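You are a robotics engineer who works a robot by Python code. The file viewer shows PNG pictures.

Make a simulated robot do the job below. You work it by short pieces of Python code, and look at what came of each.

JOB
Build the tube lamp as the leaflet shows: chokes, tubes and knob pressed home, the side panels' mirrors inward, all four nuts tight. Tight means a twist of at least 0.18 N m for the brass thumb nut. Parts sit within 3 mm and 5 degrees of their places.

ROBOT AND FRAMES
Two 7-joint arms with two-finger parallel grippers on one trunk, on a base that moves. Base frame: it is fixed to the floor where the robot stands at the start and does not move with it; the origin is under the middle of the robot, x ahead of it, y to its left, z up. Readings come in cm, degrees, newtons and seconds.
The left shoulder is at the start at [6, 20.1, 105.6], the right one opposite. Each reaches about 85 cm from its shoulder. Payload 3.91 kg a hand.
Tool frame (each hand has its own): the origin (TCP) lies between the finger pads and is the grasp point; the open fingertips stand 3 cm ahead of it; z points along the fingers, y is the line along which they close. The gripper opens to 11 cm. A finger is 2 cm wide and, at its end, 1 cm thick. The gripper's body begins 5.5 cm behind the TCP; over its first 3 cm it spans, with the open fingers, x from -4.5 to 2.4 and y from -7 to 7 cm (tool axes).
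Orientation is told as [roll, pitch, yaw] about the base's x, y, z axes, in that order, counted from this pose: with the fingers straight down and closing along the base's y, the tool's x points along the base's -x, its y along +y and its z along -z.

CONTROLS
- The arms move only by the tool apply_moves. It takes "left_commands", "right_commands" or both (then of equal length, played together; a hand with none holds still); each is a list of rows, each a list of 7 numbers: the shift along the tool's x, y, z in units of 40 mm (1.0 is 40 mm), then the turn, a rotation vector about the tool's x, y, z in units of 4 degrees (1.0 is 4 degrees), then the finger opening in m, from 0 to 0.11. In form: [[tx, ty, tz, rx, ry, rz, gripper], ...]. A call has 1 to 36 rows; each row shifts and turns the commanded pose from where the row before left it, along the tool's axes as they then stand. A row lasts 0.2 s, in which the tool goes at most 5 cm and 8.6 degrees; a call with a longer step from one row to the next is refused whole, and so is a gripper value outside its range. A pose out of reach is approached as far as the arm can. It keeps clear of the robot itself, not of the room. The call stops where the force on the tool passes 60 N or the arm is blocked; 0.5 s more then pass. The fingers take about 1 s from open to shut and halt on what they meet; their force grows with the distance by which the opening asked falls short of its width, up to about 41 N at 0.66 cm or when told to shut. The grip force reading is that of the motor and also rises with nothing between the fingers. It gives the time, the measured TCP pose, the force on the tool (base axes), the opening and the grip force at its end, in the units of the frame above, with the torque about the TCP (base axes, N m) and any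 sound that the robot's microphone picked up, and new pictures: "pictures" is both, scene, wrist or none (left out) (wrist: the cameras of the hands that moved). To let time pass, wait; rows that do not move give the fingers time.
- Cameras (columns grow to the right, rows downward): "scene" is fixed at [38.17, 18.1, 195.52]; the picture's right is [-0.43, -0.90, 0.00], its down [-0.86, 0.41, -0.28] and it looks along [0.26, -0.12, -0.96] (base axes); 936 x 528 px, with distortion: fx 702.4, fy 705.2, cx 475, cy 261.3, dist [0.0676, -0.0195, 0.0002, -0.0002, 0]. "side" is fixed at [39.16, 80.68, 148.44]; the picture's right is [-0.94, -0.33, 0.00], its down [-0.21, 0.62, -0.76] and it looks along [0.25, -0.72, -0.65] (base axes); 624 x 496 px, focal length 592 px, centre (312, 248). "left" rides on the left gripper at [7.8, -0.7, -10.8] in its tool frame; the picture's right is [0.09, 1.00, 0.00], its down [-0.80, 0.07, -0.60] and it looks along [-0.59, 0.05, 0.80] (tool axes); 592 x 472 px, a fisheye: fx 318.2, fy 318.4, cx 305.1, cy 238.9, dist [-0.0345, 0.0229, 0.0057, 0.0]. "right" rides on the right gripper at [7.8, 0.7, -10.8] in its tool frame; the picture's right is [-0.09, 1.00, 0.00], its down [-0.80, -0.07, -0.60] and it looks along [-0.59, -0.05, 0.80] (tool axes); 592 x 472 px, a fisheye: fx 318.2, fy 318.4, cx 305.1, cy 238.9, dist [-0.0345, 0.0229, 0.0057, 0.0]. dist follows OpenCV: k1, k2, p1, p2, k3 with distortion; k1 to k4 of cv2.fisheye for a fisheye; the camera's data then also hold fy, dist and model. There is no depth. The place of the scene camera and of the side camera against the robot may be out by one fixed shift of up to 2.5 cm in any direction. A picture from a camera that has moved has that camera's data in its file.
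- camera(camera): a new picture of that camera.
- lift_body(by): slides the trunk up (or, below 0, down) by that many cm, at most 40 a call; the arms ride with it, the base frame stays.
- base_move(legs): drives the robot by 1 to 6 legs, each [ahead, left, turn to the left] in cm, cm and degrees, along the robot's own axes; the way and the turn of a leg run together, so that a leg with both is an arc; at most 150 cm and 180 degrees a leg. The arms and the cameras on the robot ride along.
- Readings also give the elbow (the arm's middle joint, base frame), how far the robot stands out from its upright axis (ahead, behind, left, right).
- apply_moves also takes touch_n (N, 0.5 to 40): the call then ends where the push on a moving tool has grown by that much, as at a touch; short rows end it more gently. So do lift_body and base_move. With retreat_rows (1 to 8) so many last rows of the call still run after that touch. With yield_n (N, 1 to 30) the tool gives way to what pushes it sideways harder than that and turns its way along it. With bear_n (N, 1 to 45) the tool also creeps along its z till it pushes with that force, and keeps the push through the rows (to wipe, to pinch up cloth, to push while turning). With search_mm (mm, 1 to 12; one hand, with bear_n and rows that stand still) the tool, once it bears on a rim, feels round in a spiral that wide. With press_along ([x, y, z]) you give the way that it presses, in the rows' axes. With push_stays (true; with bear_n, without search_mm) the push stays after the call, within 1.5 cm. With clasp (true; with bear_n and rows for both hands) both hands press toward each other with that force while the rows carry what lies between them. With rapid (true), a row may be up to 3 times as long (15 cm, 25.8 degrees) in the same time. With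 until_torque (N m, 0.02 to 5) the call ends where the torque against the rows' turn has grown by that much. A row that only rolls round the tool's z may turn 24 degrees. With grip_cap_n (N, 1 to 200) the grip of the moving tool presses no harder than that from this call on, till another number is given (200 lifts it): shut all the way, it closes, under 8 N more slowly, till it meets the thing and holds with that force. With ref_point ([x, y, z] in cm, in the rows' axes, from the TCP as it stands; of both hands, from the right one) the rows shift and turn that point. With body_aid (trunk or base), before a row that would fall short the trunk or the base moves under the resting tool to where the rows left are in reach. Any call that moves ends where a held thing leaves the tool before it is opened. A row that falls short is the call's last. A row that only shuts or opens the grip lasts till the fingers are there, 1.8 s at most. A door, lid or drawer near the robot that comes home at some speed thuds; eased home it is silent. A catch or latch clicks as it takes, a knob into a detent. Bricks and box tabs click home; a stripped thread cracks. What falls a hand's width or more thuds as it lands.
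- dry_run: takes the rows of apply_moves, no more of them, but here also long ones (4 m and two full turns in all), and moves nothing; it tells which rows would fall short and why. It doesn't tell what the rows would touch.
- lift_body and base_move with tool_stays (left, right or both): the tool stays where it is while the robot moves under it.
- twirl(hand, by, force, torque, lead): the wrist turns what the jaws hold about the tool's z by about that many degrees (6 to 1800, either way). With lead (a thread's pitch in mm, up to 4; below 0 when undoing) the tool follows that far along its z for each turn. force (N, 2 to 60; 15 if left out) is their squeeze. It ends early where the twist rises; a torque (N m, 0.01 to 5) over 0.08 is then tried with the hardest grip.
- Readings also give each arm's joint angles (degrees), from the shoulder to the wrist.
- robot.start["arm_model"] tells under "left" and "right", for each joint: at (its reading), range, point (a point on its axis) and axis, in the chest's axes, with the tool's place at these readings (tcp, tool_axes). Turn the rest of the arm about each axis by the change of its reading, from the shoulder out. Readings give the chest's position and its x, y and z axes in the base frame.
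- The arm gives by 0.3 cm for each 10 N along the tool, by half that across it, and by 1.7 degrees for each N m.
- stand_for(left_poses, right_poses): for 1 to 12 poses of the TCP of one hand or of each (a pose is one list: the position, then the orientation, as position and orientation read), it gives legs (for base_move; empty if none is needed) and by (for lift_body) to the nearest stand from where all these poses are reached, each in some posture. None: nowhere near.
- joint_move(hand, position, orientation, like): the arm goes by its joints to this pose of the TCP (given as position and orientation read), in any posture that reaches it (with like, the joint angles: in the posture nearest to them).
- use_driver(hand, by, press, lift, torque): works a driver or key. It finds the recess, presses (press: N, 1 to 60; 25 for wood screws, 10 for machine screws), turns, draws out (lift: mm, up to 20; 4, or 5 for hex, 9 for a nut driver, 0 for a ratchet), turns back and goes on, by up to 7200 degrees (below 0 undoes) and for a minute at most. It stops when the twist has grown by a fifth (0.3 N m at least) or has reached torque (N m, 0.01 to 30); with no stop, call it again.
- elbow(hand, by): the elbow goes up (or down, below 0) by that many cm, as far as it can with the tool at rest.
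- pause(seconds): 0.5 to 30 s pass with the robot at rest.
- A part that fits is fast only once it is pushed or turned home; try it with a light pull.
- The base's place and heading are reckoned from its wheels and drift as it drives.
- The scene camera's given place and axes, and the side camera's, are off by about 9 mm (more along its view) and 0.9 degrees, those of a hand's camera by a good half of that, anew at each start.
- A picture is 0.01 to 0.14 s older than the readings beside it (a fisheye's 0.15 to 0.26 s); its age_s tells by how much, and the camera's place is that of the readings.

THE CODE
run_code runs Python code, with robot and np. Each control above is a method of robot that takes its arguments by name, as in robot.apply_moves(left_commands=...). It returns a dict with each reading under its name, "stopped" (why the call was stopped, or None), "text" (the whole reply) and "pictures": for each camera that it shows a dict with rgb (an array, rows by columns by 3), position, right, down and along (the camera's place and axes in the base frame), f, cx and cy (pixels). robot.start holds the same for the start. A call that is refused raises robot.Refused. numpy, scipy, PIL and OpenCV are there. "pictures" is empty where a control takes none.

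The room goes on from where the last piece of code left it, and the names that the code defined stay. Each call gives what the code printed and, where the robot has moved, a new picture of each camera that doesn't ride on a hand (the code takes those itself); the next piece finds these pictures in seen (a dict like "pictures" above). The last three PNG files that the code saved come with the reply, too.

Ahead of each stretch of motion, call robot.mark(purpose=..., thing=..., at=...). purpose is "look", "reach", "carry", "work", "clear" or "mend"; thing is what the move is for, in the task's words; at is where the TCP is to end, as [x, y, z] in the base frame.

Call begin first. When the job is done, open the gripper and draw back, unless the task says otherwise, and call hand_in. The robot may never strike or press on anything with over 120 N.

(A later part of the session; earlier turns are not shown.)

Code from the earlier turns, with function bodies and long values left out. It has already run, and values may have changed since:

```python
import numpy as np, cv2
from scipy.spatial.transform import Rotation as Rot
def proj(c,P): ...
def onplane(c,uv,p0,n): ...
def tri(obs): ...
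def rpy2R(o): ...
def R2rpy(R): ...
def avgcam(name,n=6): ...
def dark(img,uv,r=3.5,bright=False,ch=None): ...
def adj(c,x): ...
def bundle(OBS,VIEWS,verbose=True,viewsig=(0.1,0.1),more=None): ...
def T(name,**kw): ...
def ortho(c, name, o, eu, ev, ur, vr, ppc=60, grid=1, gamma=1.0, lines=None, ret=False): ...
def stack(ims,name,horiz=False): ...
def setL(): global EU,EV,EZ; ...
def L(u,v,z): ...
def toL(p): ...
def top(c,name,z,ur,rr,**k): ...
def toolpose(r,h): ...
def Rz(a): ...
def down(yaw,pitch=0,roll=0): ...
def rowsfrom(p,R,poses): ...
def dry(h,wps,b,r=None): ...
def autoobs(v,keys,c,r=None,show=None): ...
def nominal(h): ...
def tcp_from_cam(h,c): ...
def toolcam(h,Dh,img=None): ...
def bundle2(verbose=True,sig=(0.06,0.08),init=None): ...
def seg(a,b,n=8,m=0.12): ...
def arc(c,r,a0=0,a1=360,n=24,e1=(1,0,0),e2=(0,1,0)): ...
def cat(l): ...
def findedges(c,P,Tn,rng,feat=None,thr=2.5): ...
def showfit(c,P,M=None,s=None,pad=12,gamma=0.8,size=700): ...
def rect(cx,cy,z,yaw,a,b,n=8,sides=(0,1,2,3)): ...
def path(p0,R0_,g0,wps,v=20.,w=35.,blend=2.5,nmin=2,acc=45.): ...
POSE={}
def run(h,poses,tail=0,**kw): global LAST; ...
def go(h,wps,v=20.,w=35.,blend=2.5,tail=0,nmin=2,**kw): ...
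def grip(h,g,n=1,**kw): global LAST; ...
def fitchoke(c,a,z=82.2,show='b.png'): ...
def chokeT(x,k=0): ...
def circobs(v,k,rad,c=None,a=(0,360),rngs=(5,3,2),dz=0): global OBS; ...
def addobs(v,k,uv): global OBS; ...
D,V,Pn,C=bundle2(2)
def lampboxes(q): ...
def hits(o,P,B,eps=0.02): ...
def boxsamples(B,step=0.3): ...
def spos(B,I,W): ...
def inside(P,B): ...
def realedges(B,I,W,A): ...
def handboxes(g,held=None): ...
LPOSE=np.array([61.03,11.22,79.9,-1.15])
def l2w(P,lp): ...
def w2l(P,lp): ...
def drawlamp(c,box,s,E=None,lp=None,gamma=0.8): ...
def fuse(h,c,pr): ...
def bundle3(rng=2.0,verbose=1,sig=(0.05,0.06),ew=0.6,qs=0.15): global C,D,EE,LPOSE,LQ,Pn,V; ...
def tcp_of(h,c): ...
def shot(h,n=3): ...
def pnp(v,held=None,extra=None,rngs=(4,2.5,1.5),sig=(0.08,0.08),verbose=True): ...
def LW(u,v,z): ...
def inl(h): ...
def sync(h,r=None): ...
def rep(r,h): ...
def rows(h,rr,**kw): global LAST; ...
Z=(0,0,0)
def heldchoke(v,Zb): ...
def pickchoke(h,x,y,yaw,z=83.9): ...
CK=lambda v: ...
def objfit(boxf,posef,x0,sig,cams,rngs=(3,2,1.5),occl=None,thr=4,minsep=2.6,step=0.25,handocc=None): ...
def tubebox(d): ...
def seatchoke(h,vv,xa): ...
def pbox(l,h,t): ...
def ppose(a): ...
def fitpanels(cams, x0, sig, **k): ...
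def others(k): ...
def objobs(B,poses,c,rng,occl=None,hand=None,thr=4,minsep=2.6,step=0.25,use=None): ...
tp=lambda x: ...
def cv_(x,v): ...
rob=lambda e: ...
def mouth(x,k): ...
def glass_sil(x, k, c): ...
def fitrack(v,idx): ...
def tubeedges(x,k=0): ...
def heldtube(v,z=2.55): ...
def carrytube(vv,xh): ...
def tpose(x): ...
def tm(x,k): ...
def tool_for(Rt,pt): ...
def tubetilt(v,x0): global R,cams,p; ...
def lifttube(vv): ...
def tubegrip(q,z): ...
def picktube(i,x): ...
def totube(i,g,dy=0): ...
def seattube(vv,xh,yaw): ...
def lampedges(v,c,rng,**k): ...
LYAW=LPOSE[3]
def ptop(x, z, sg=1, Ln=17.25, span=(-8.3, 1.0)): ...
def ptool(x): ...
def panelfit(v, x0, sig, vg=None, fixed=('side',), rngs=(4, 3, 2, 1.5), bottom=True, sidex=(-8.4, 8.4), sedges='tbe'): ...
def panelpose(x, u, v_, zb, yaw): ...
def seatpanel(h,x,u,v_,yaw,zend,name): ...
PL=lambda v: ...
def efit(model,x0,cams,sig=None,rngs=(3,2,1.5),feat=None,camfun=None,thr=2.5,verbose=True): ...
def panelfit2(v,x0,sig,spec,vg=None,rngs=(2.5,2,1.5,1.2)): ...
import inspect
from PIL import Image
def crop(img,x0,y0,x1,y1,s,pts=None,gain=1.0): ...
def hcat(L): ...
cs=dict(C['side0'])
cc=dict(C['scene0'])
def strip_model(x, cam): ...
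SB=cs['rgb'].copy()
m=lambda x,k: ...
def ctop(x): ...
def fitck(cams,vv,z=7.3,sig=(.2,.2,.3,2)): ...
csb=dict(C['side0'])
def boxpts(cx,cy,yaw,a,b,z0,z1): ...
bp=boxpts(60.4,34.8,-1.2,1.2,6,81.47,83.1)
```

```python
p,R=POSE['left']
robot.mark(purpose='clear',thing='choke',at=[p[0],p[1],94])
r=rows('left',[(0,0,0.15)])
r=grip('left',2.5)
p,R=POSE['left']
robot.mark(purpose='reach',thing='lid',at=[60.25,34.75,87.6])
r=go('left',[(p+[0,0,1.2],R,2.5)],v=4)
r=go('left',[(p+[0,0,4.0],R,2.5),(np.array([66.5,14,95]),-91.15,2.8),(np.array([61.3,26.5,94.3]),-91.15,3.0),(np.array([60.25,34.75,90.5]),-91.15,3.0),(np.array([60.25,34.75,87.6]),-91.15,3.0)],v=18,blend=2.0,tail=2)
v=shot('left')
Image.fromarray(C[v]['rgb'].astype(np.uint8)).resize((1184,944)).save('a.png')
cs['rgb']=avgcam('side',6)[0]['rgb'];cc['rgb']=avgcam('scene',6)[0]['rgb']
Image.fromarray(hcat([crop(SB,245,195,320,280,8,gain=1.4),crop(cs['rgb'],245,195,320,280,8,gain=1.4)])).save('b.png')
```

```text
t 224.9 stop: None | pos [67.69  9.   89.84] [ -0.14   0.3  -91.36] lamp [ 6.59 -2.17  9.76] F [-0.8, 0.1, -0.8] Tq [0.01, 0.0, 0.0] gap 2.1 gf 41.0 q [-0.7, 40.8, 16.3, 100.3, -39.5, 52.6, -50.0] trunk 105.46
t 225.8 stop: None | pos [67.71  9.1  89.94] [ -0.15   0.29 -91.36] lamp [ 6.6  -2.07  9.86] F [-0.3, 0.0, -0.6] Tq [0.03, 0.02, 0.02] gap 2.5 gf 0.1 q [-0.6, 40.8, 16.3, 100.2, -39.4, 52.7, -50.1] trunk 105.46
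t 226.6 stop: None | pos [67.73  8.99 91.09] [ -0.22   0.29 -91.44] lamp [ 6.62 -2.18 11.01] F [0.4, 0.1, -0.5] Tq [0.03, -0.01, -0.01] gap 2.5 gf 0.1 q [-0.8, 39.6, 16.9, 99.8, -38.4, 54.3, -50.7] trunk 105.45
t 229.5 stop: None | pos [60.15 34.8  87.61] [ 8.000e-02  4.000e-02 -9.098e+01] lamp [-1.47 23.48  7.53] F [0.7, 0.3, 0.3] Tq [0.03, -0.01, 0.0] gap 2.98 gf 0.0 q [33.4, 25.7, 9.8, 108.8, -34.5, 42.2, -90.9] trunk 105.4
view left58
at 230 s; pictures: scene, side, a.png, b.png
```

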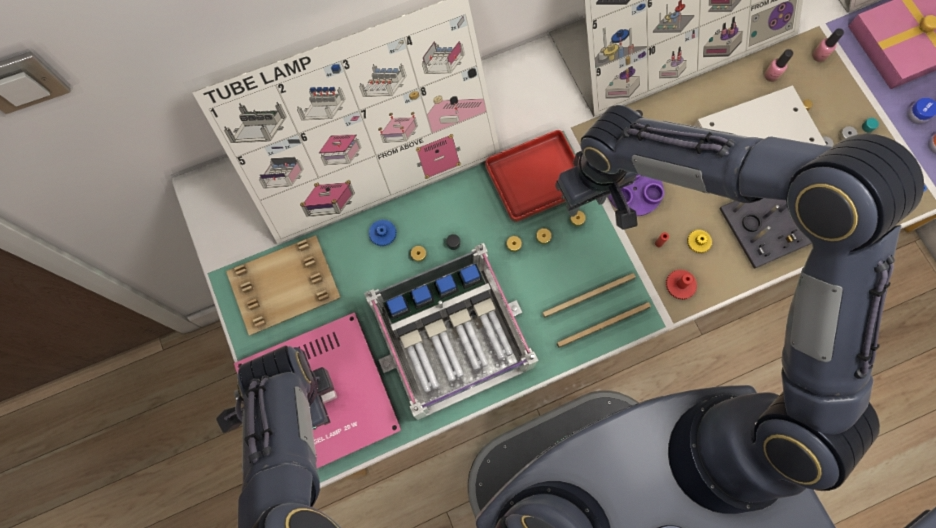

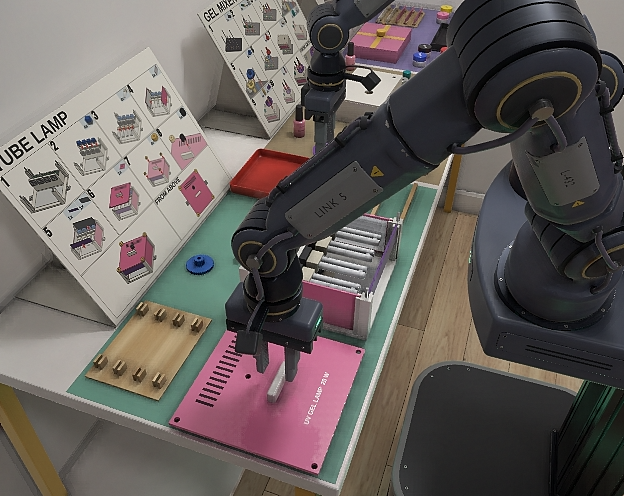

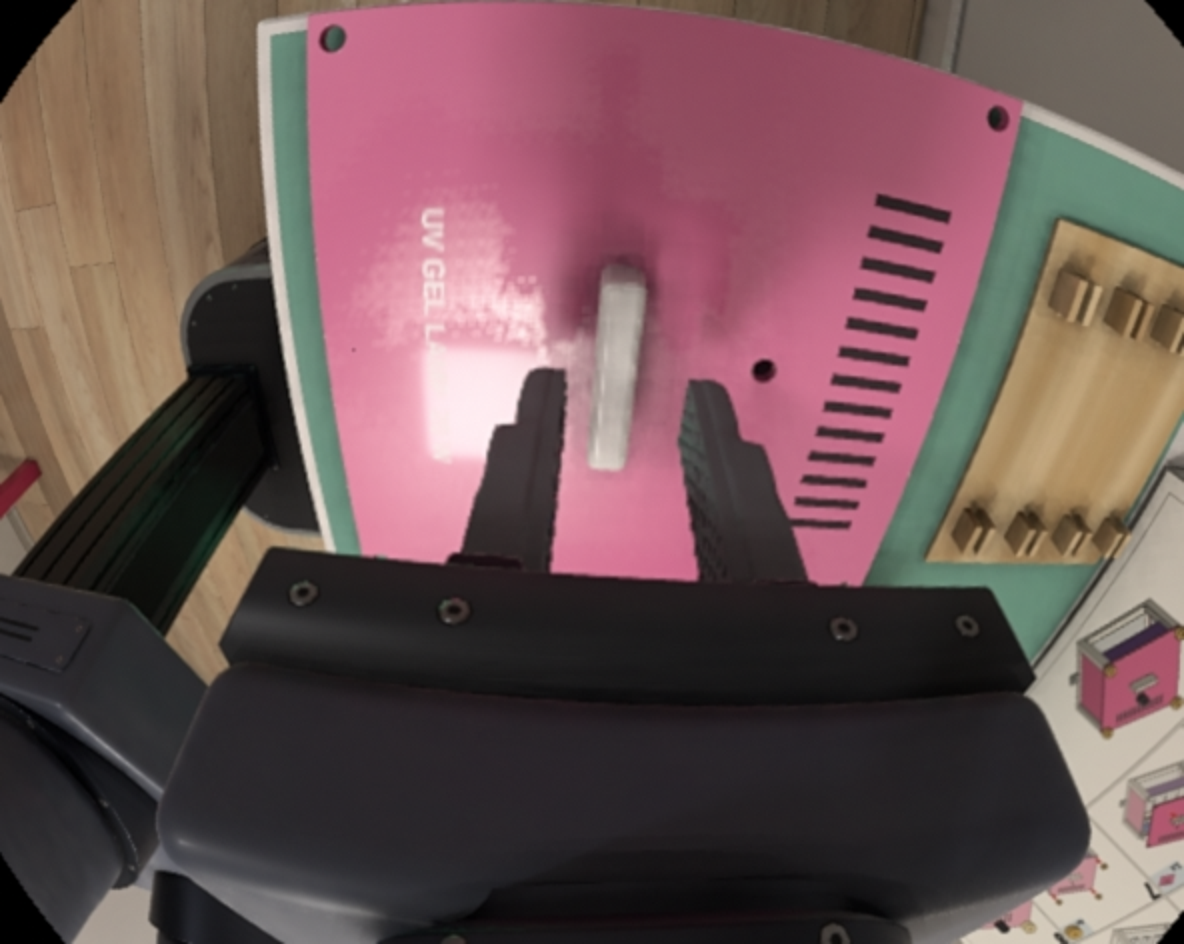

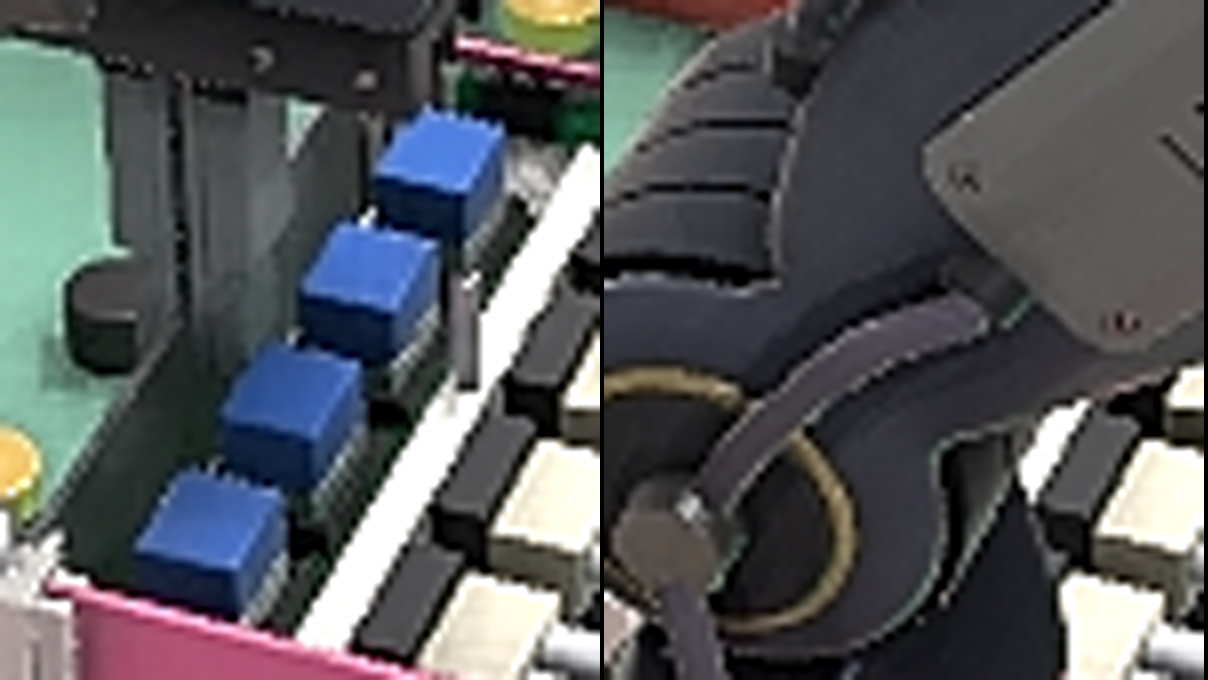

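```python
for vv in (6.3,2.1,-2.1,-6.3): x_,M=fitck({'c':cc},vv,z=7.68,sig=(.2,.2,.001,2))
Image.fromarray(crop(cc['rgb'],355,230,550,425,6,gain=1.15)).save('a.png')
# tube plugs from two hand views
for vv in (6.3,2.1,-2.1,-6.3):
    cams={'a':C['left53'],'b':C['left56'],'c':C['left47']}
    m=lambda x,k:rect(*LW(x[0],x[1],x[2]),LYAW,x[3],x[4])
    efit(m,[1.0,vv,6.65,2.0,3.0],cams,sig=[.3,.2,.3,.2,.2],rngs=(4,2.5,1.5),thr=2)
v='left58'
def hm(x,k):
    cx,cy,yaw,a,b,z=x;Q=Rz(yaw);f=lambda p,q,zz:np.array([cx,cy,zz])+Q@np.array([p,q,0])
    return cat([seg(f(s*a/2,-b/2+.4,z-.1),f(s*a/2,b/2-.4,z-.1),14,0) for s in(-1,1)]+[seg(f(-.3,-b/2,z-.05),f(.3,-b/2,z-.05),5,0),seg(f(-.3,b/2,81.5),f(.3,b/2,81.5),5,0)])
xh,M=efit(hm,[60.3,34.75,-1.15,1.1,5.5,83.15],{v:C[v]},sig=[.3,.3,.3,.1,.3,.05],rngs=(4,3,2),thr=2)
showfit(C[v],hm(xh,0)[0],M[v],size=700,pad=15).save('b.png')
```

```text
x [6.755, 6.286, 7.68, 0.238] sd [0.016, 0.012, 0.001, 0.991] n 32 med 0.17
x [6.733, 2.114, 7.68, -0.071] sd [0.017, 0.014, 0.001, 1.029] n 32 med 0.19
x [6.763, -2.097, 7.68, 0.034] sd [0.017, 0.013, 0.001, 1.055] n 32 med 0.24
x [6.777, -6.289, 7.68, 0.311] sd [0.019, 0.015, 0.001, 1.147] n 32 med 0.36
x [0.965, 6.271, 6.595, 1.902, 2.951] sd [0.004, 0.004, 0.01, 0.007, 0.008] n 96 med 0.24
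x [0.965, 2.11, 6.621, 1.897, 2.893] sd [0.004, 0.005, 0.011, 0.008, 0.008] n 96 med 0.26
x [0.96, -2.076, 6.631, 1.902, 2.914] sd [0.004, 0.007, 0.011, 0.008, 0.008] n 95 med 0.24
x [0.964, -6.246, 6.633, 1.901, 2.908] sd [0.005, 0.01, 0.012, 0.009, 0.009] n 96 med 0.18
x [60.132, 34.66, -1.249, 0.967, 5.921, 83.157] sd [0.005, 0.02, 0.144, 0.009, 0.039, 0.05] n 37 med 0.25
at 230 s; pictures: a.png, b.png
```

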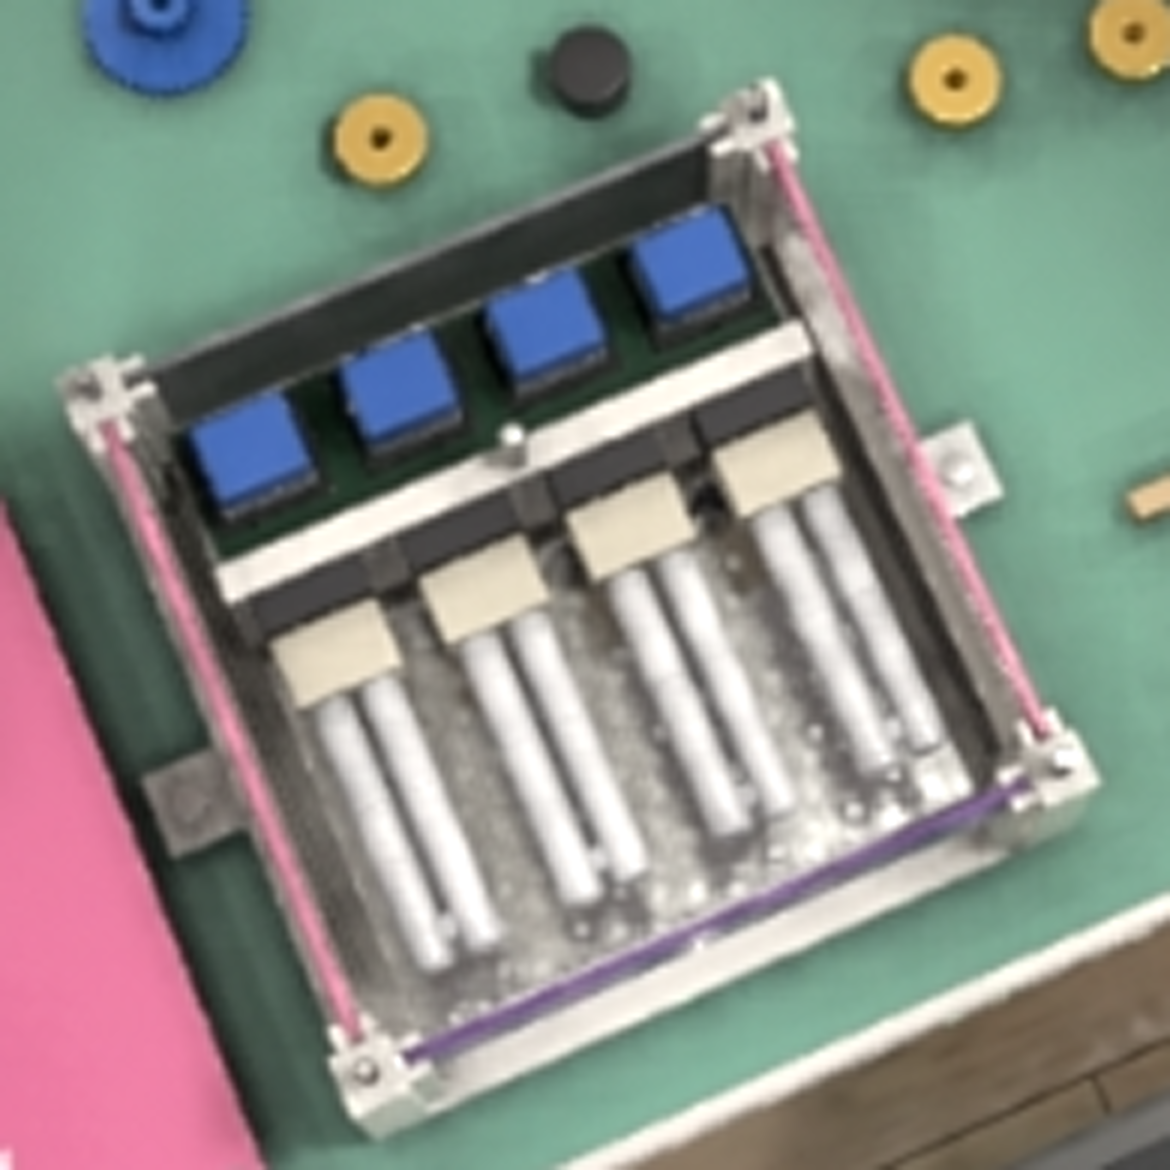

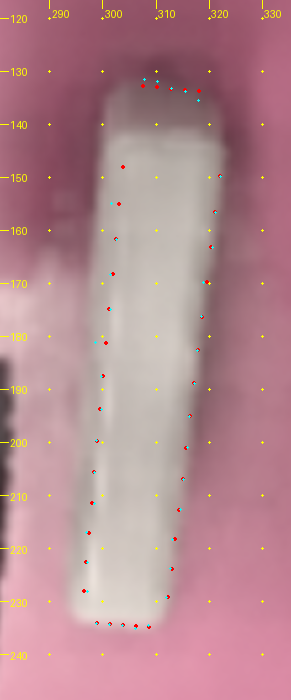

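```python
tg=np.array([60.0,34.7,84.75])
robot.mark(purpose='reach',thing='lid',at=list(tg))
r=go('left',[(tg+[0,0,1.5],-91.15,2.5),(tg,-91.15,2.1)],v=5,blend=0.4)
r=grip('left',0)
VL=shot('left')
Image.fromarray(C[VL]['rgb'].astype(np.uint8)).resize((1184,944)).save('a.png')
```

```text
t 230.7 stop: None | pos [60.04 34.77 84.86] [ -0.12  -0.12 -91.37] lamp [-1.57 23.44  4.77] F [-0.1, 0.3, 0.5] Tq [-0.01, -0.01, 0.0] gap 2.07 gf 0.1 q [33.4, 29.5, 8.0, 109.3, -36.9, 38.1, -89.4] trunk 105.4
t 231.5 stop: None | pos [60.07 34.75 84.88] [ -0.15  -0.13 -91.36] lamp [-1.54 23.43  4.79] F [-0.7, 0.4, -0.1] Tq [0.01, -0.03, -0.07] gap 1.15 gf 41.4 q [33.4, 29.5, 8.1, 109.2, -36.9, 38.2, -89.4] trunk 105.39
view left59
at 232 s; pictures: scene, side, a.png
```

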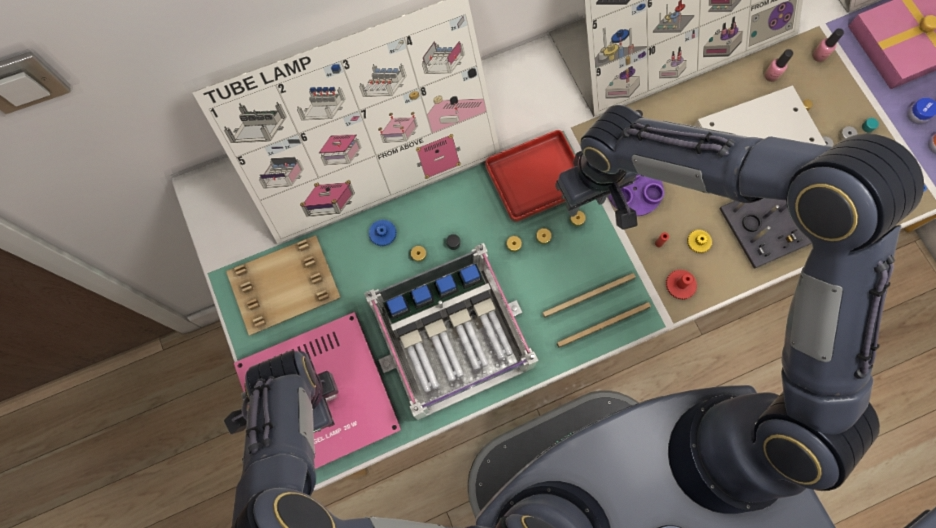

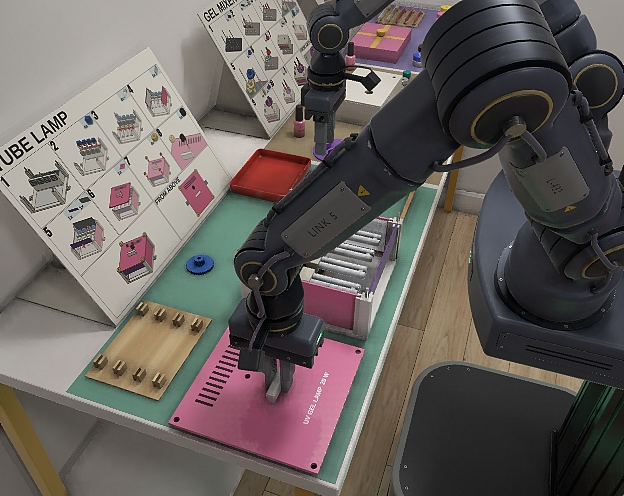

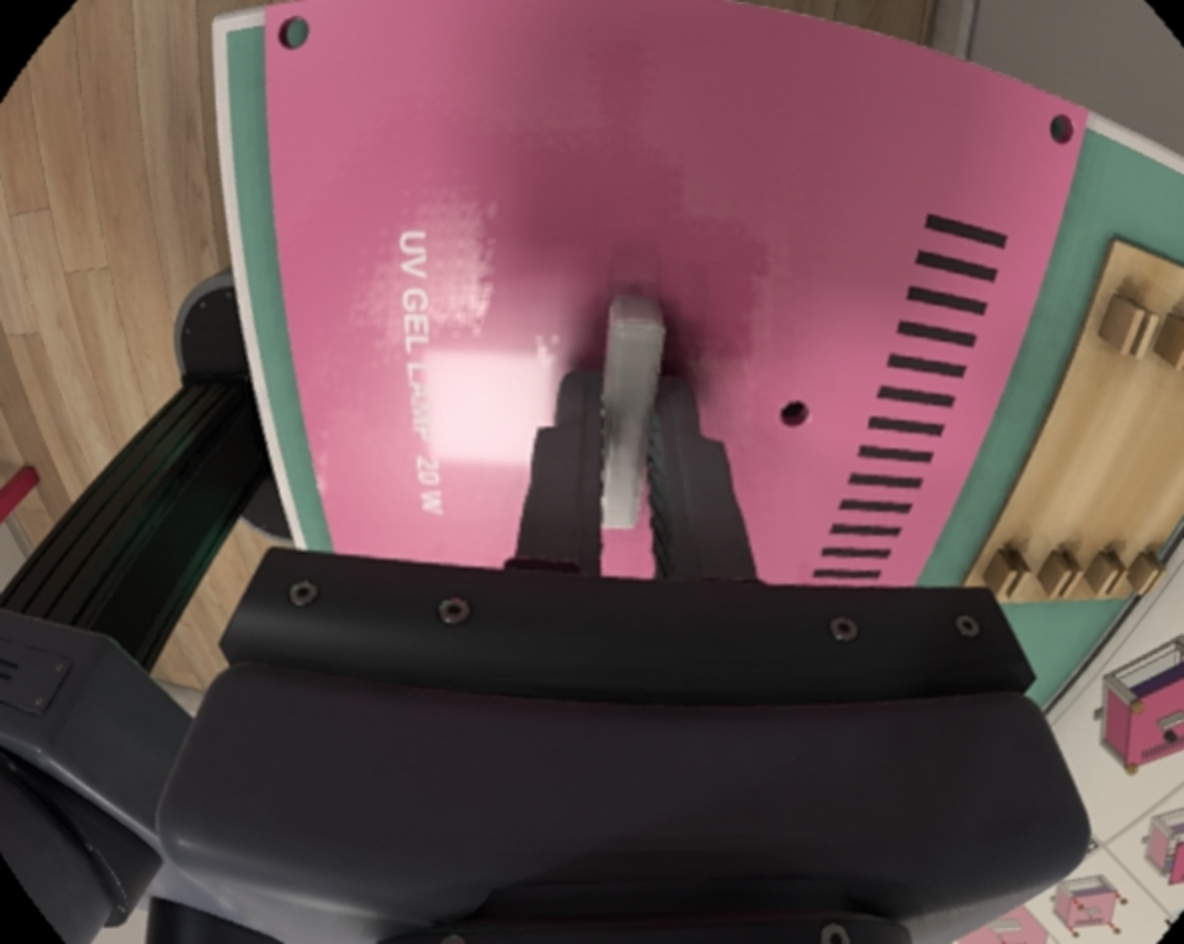

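```python
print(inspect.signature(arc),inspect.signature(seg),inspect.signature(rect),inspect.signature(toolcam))
def circ(o,Q,r,n=20,a0=0,a1=360):
    a=np.radians(np.linspace(a0,a1,n,endpoint=(a1-a0<360)))
    P=o+(Q@np.stack([r*np.cos(a),r*np.sin(a),0*a])).T;T_=(Q@np.stack([-np.sin(a),np.cos(a),0*a])).T
    return P,T_
P_,T_=seg(np.zeros(3),np.array([3.,0,0]),3,0);print(P_,T_)
M0=np.array([[0,1,0],[1,0,0],[0,0,-1.]])   # lid axes in the tool frame
def lidT(x): return Rot.from_euler('zyx',x[3:6],degrees=True).as_matrix()@M0,np.array(x[:3])
def lidm(x,k=0,Tw=None):
    Q,o=lidT(x)
    if Tw is not None: Q,o=Tw[1]@Q,Tw[0]+Tw[1]@o
    f=lambda *a:o+Q@np.array(a);S_=x[6];rr=x[7]
    e=[circ(f(s*9.47,9.47,0),Q,rr) for s in(-1,1)]+[circ(f(x[8],0,0),Q,x[9])]
    e+=[seg(f(s*S_,-5.5,0),f(s*S_,S_-.3,0),20,0) for s in(-1,1)]+[seg(f(1,S_,0),f(S_-.4,S_,0),12,0),seg(f(-S_+.2,S_,0),f(-S_+1.5,S_,0),3,0)]
    return cat(e)
ct=toolcam('left',D['left'],C[VL]['rgb'])
xl,M=efit(lidm,[0,1.1,3.38,0,0,0,10.28,0.43,3.7,0.43],{0:ct},sig=[.3,.3,.2,1,.5,.5,.1,.05,.05,.05],rngs=(6,4,2.5,1.5),thr=2)
showfit(ct,lidm(xl)[0],M[0],size=1400,pad=15).save('b.png')
p,R=POSE['left'];Q,o=lidT(xl);print(p+R@o,Rot.from_matrix(R@Q).as_euler('xyz',degrees=True))
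```

```text
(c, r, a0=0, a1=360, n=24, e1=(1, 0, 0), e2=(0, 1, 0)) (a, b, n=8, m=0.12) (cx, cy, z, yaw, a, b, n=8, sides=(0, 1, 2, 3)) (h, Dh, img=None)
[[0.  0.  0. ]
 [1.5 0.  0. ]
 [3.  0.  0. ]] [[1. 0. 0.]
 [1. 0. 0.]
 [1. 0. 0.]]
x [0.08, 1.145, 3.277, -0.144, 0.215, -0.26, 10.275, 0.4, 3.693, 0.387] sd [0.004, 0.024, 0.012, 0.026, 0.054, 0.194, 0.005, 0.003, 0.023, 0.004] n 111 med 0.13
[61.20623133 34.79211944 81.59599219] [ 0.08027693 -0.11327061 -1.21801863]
at 232 s; pictures: b.png
```

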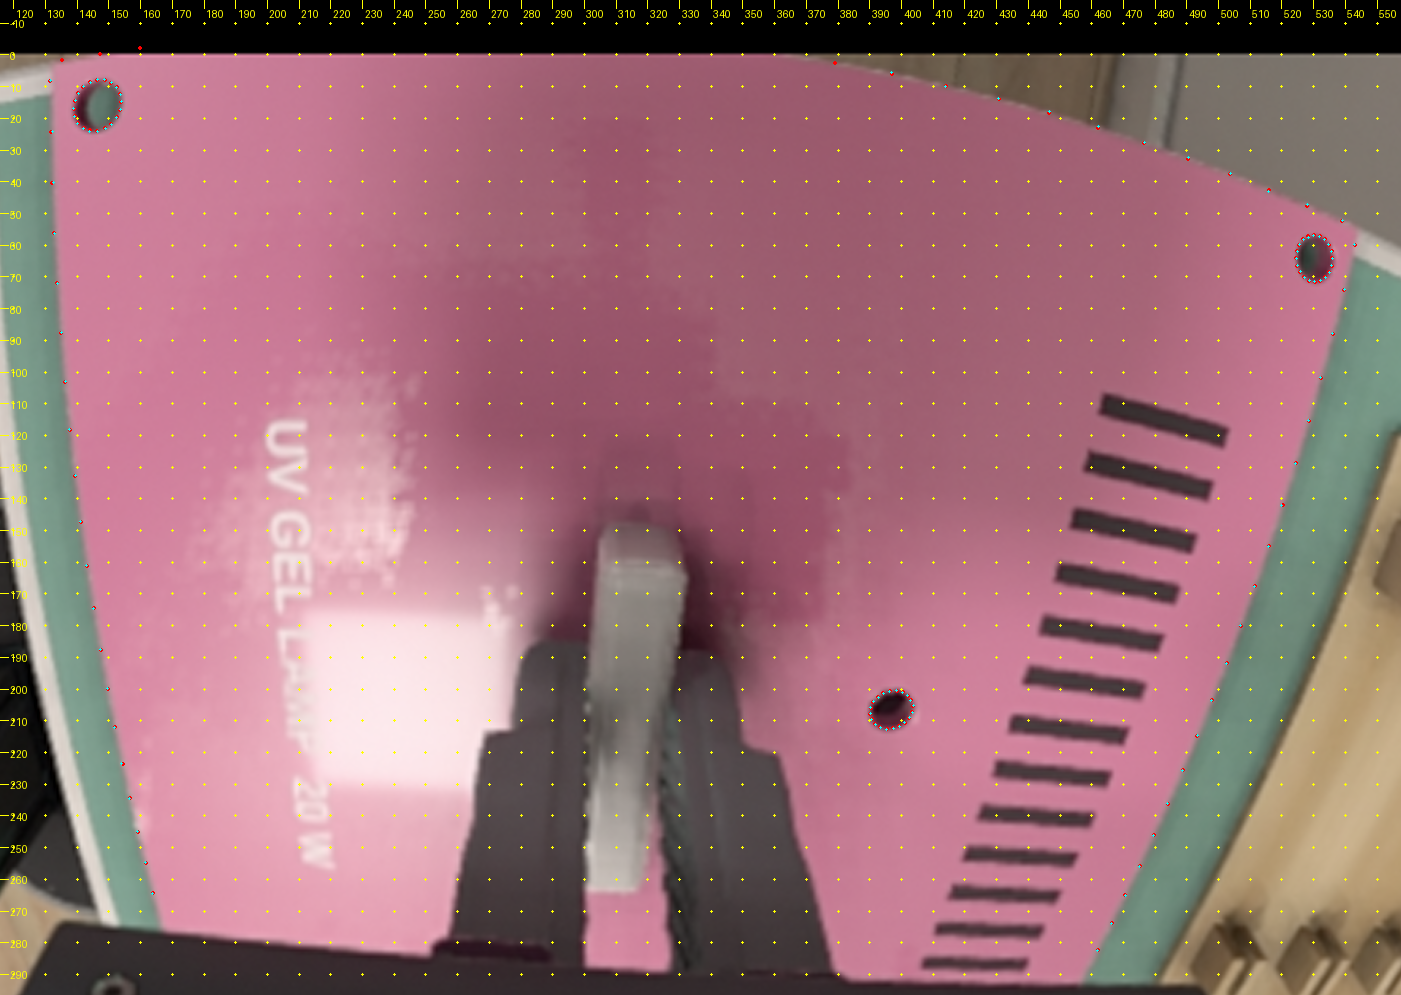

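```python
def lidpose(x,u,v_,zt,yaw=0):
    Q,o=lidT(x);Rw=Rz(LYAW+yaw)@Q.T
    return LW(u,v_,zt)-Rw@o,Rw,0
pe,Re,_=lidpose(xl,0,0,11.9);print(pe,R2rpy(Re))
p,R=POSE['left']
robot.mark(purpose='carry',thing='lid',at=list(pe))
r=go('left',[(p+[0,0,2.0],R,0)],v=6)
print(r['left_ft_force'])
r=go('left',[(p+[0,-0.3,11.6],R,0),(pe+[0,3,0.9],Re,0),(pe,Re,0)],v=13,blend=1.5,tail=2)
v=shot('left')
Image.fromarray(C[v]['rgb'].astype(np.uint8)).resize((1184,944)).save('a.png')
```

```text
[60.02036052 11.25459208 95.26988345] [ -0.26016282  -0.21482464 -91.27465527]
t 232.4 stop: None | pos [60.04 34.75 86.73] [ -0.1   -0.12 -91.36] lamp [-1.57 23.43  6.65] F [-0.2, 0.2, -2.2] Tq [0.01, 0.04, 0.0] gap 1.15 gf 40.9 q [33.5, 26.8, 9.3, 109.1, -35.0, 41.1, -90.8] trunk 105.39
[-0.2, 0.2, -2.2]
t 235.9 stop: None | pos [60.02 11.11 95.27] [-1.600e-01 -8.000e-02 -9.131e+01] lamp [-1.13 -0.21 15.18] F [-0.3, 0.7, -2.0] Tq [0.04, 0.01, -0.02] gap 1.15 gf 40.7 q [3.8, 24.9, 22.8, 114.8, -35.7, 54.5, -49.6] trunk 105.39
view left60
at 236 s; pictures: scene, side, a.png
```

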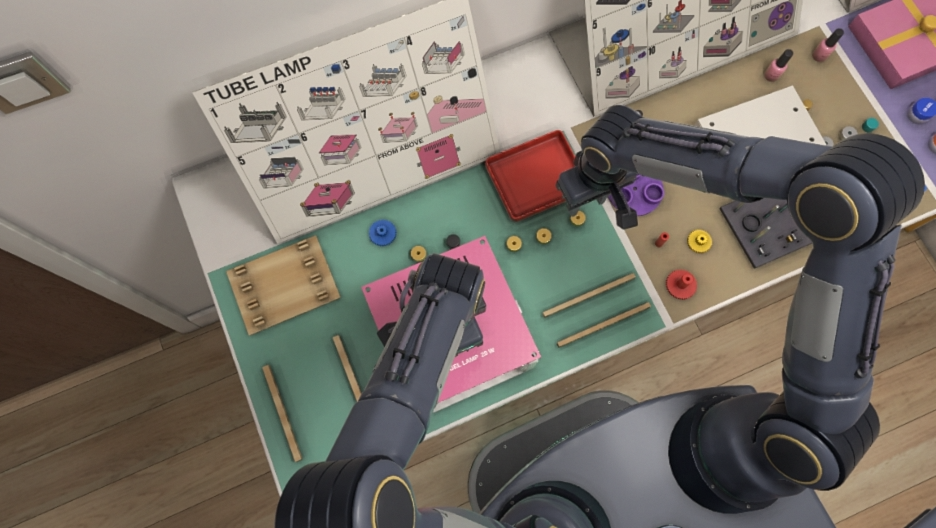

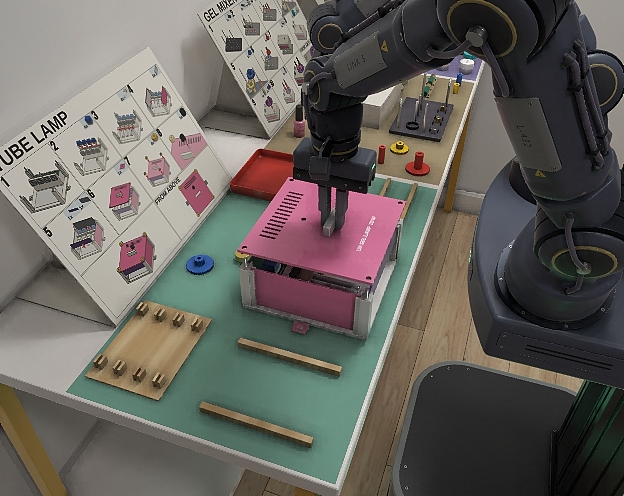

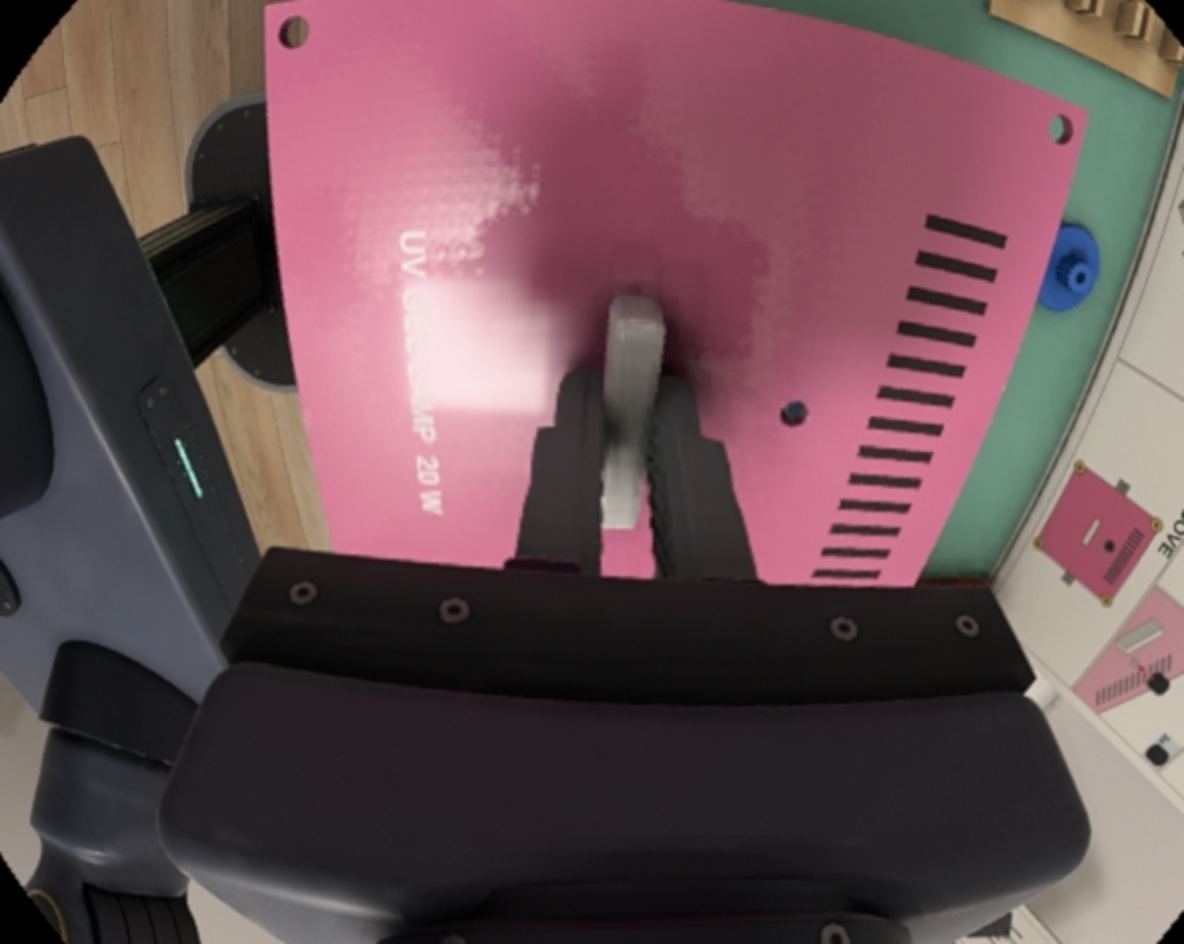

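```python
CC230=dict(cc)  # overhead picture with the lamp open
CS199=dict(csb)
def lidW(x):
    Q=Rz(LYAW)@Rot.from_euler('zyx',x[3:6],degrees=True).as_matrix();return Q,LW(*x[:3])
def lidfix(x,k):
    Q,o=lidW(x);f=lambda *a:o+Q@np.array(a);S_=10.275;t=x[6]
    if k=='side':
        e=[circ(f(a*9.47,b*9.47,0),Q,0.4,12) for a,b in[(1,1),(-1,1),(1,-1),(-1,-1)]]+[circ(f(3.69,0,0),Q,0.39,12)]
        e+=[seg(f(S_,-S_+.3,0),f(S_,S_-.3,0),24,0),seg(f(-S_,-S_+.3,0),f(-S_,S_-.3,0),24,0),seg(f(-S_+.3,S_,0),f(S_-.3,S_,0),24,0),seg(f(-S_+.3,S_,-t),f(S_-.3,S_,-t),24,0),seg(f(-S_+.3,-S_,0),f(-6,-S_,0),6,0),seg(f(7,-S_,0),f(S_-.3,-S_,0),6,0)]
    else:
        e=[circ(f(a*9.47,b*9.47,0),Q,0.4,12) for a,b in[(1,1),(1,-1),(-1,-1)]]
        e+=[seg(f(S_,-S_+.3,0),f(S_,-4,0),10,0),seg(f(S_,3,0),f(S_,S_-.3,0),10,0),seg(f(-S_+.3,-S_,0),f(S_-.3,-S_,0),24,0),seg(f(-S_,-S_+.3,-t),f(-S_,5,-t),20,0),seg(f(2,S_,0),f(S_-.3,S_,0),12,0)]
    return cat(e)
def fitlid(v=None):
    cs['rgb']=avgcam('side',6)[0]['rgb'];cc['rgb']=avgcam('scene',6)[0]['rgb']
    p,R=POSE['left'];Q,o=lidT(xl);c0=w2l(p+R@o,LPOSE);e0=Rot.from_matrix(Rz(-LYAW)@R@Q).as_euler('zyx',degrees=True)
    print('by the arm',c0.round(2),e0.round(2))
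    cams={'side':cs,'scene':cc}
    x,M=efit(lidfix,[*c0,*e0,0.35],cams,sig=[.3,.3,.15,.5,.3,.3,.1],rngs=(2.5,2,1.5,1.2),thr=2)
    stack([showfit(cams[k],lidfix(x,k)[0],M[k],size=800,pad=8) for k in cams],'b.png',True)
    return x
xw=fitlid()
# bias check: post tops in the same cameras
def posts(x,k):
    Q=Rz(LYAW+x[3]);o=LW(*x[:3]);e=[]
    for a in(-1,1):
        for b in(-1,1):
            c=o+Q@np.array([a*9.47,b*9.47,8.21]);f=lambda p,q:c+Q@np.array([p,q,0])
            if k=='scene':
                if a>0: e.append(seg(f(.78,-.7),f(.78,.7),6,0))
                if b<0: e.append(seg(f(-.7,-.78),f(.7,-.78),6,0))
                if b>0 : e.append(seg(f(-.7,.78),f(.7,.78),6,0))
                if a<0: e.append(seg(f(-.78,-.7),f(-.78,.7),6,0))
    return cat(e)
xb,M=efit(posts,[0,0,0,0],{'scene':CC230},sig=[.3,.3,.001,.5],rngs=(2,1.5),thr=2)
```

```text
by the arm [ 1.00e-02 -1.30e-01  1.19e+01] [-0.04 -0.1   0.14]
x [-0.009, -0.095, 11.807, -0.052, 0.031, 0.063, 0.468] sd [0.006, 0.008, 0.011, 0.033, 0.055, 0.05, 0.017] n 268 med 0.17
x [-0.005, 0.012, 0.0, -0.028] sd [0.012, 0.011, 0.001, 0.049] n 47 med 0.23
at 236 s; pictures: b.png
```

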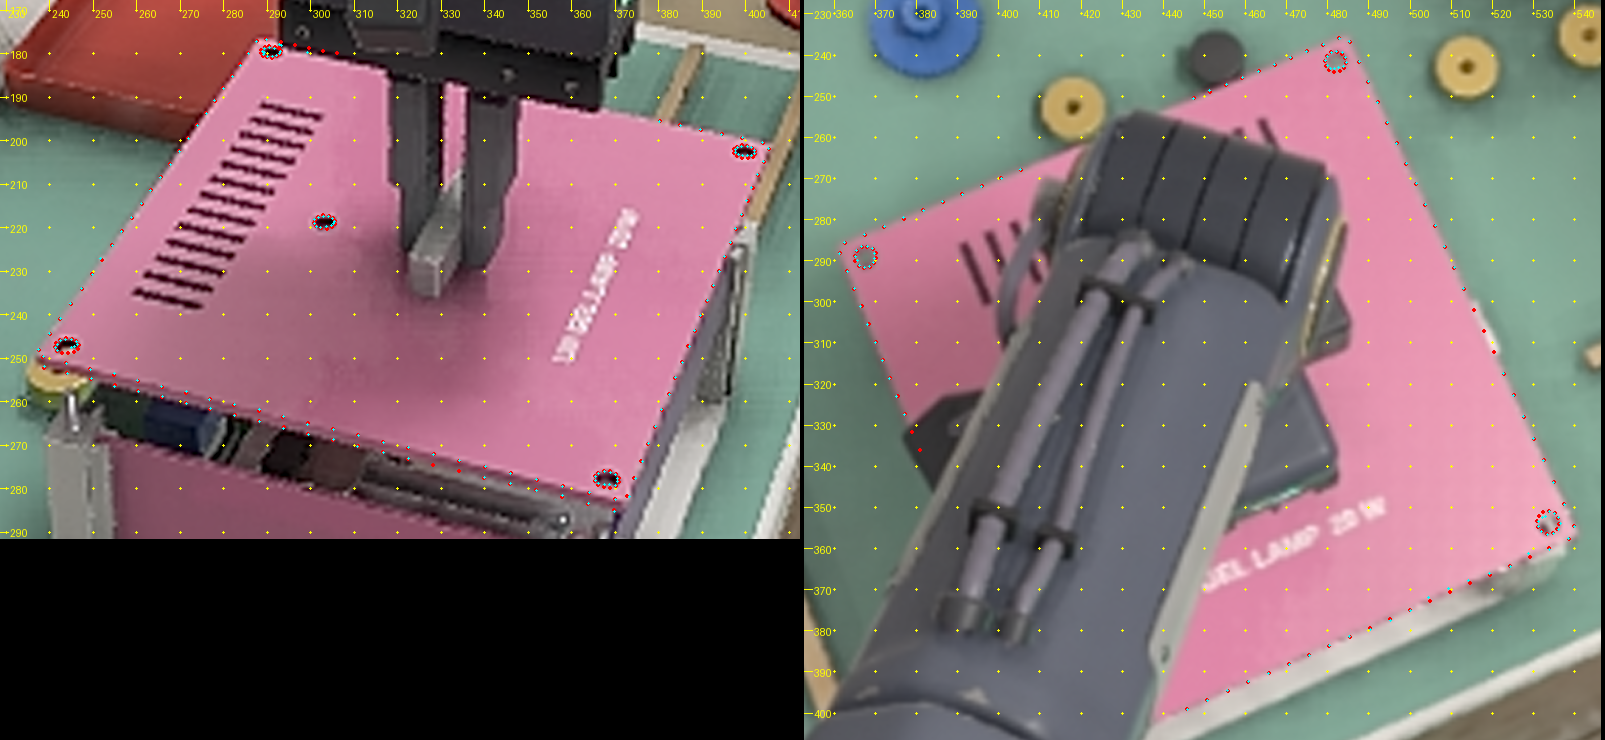

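```python
def setfromlid(x):
    Qw,ow=lidW(x);Q,o=lidT(xl);R=Qw@Q.T;POSE['left']=(ow-R@o,R)
setfromlid(xw)
robot.mark(purpose='work',thing='lid',at=list(lidpose(xl,0,0,8.6)[0]))
r=go('left',[lidpose(xl,0,0,11.2),lidpose(xl,0,0,9.3)],v=1.5,blend=0.2,touch_n=4,tail=1)
xw=fitlid()
```

```text
t 238.1 stop: None | pos [60.07 11.32 92.7 ] [ -0.17  -0.18 -91.29] lamp [-1.08  0.   12.62] F [0.1, -0.7, -1.4] Tq [-0.05, 0.02, 0.02] gap 1.15 gf 40.6 q [3.9, 27.8, 20.9, 116.1, -38.5, 50.5, -47.8] trunk 105.39
by the arm [0.05 0.07 9.34] [-0.01 -0.09  0.04]
x [-0.001, 0.086, 9.4, -0.066, 0.064, 0.019, 0.018] sd [0.006, 0.008, 0.012, 0.034, 0.057, 0.053, 0.017] n 271 med 0.08
at 238 s; pictures: scene, side, b.png
```

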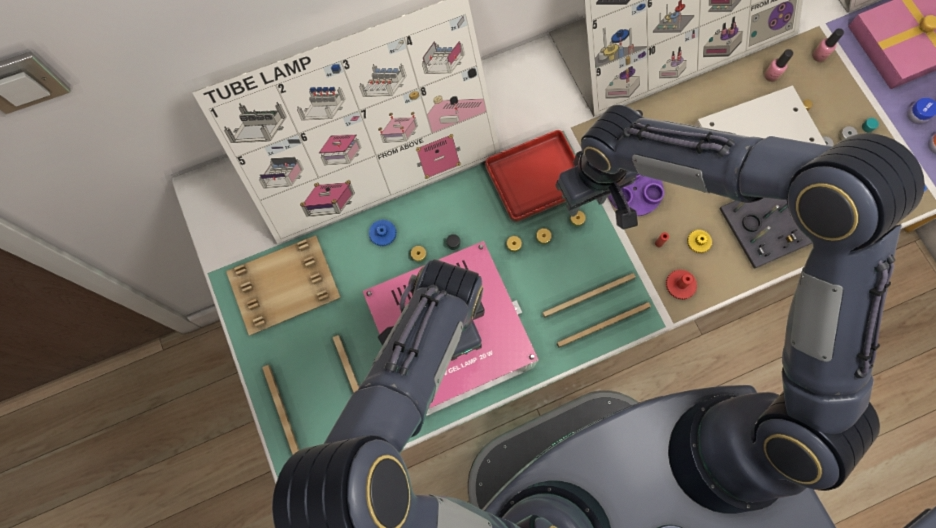

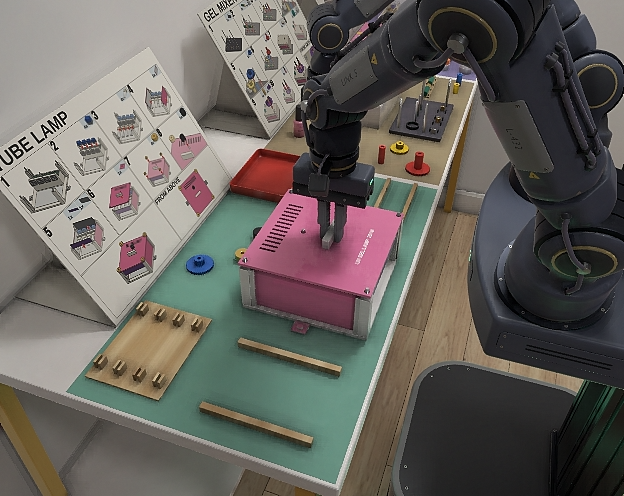

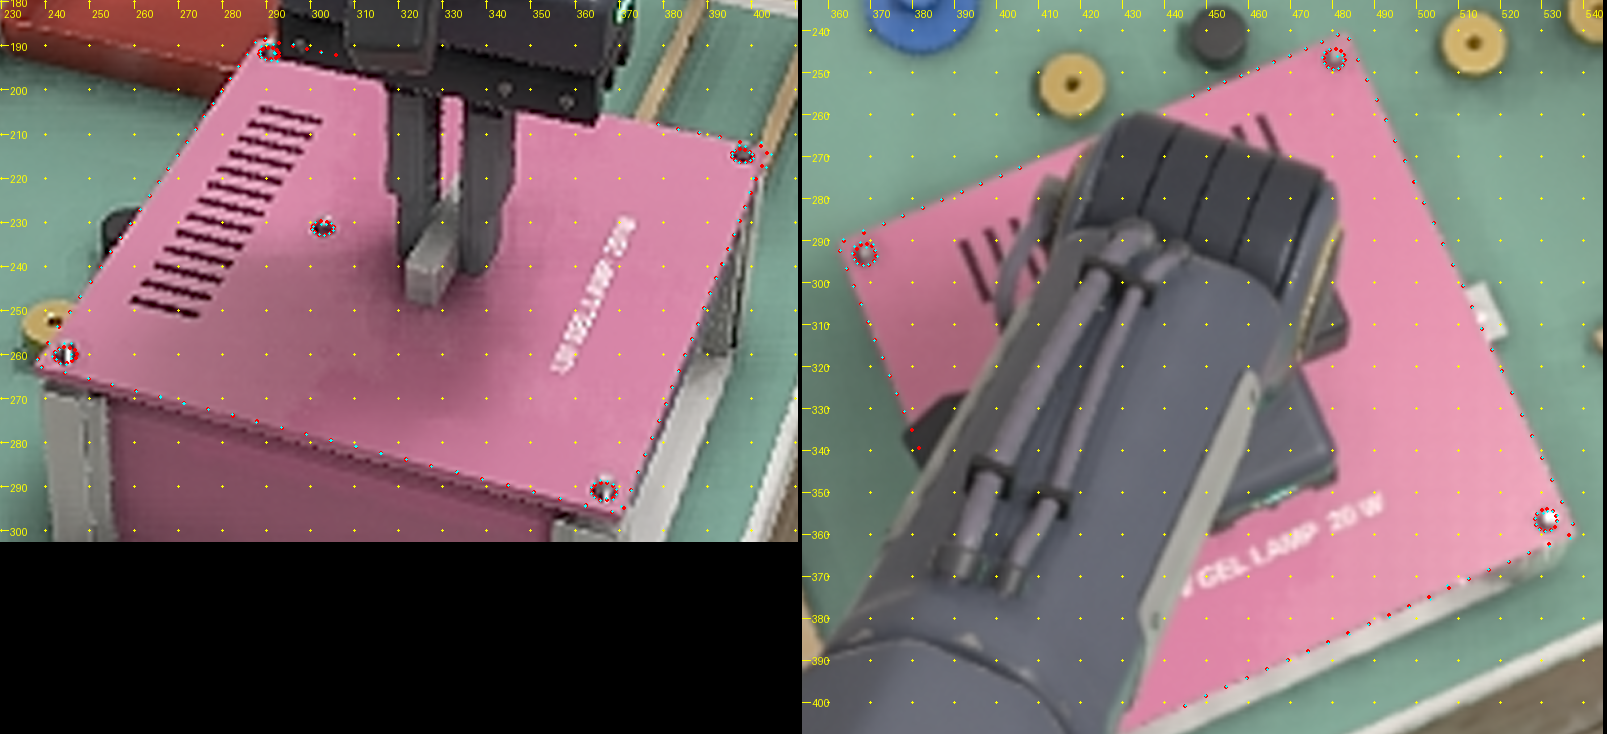

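```python
setfromlid(xw)
r=go('left',[lidpose(xl,0,0.02,8.2)],v=1.3,touch_n=7,tail=1)
xw=fitlid()
v=shot('left')
Image.fromarray(C[v]['rgb'].astype(np.uint8)).resize((1184,944)).save('a.png')
Image.fromarray(crop(cs['rgb'],225,180,415,345,7,gain=1.3)).save('c.png')
```

```text
t 239.7 stop: stopped in row 5 (left hand): the force on the tool changed by as much as was asked; the commanded pose now lies on the row's line, as far along as the tool got | pos [60.07 11.3  92.13] [-1.900e-01 -9.000e-02 -9.145e+01] lamp [-1.08 -0.02 12.04] F [0.8, 0.3, -2.4] Tq [0.0, 0.05, -0.01] gap 1.15 gf 41.2 q [3.7, 28.6, 20.3, 116.5, -39.4, 49.4, -47.1] trunk 105.39
   > stopped in row 5 (left hand): the force on the tool changed by as much as was asked; the commanded pose now lies on the row's line, as far along as the tool got
by the arm [0.06 0.05 8.76] [-0.18 -0.07  0.12]
x [0.031, 0.031, 8.715, -0.075, -0.143, 0.014, 0.017] sd [0.006, 0.008, 0.012, 0.037, 0.059, 0.053, 0.017] n 267 med 0.11
view left61
at 240 s; pictures: scene, side, b.png, a.png, c.png
```

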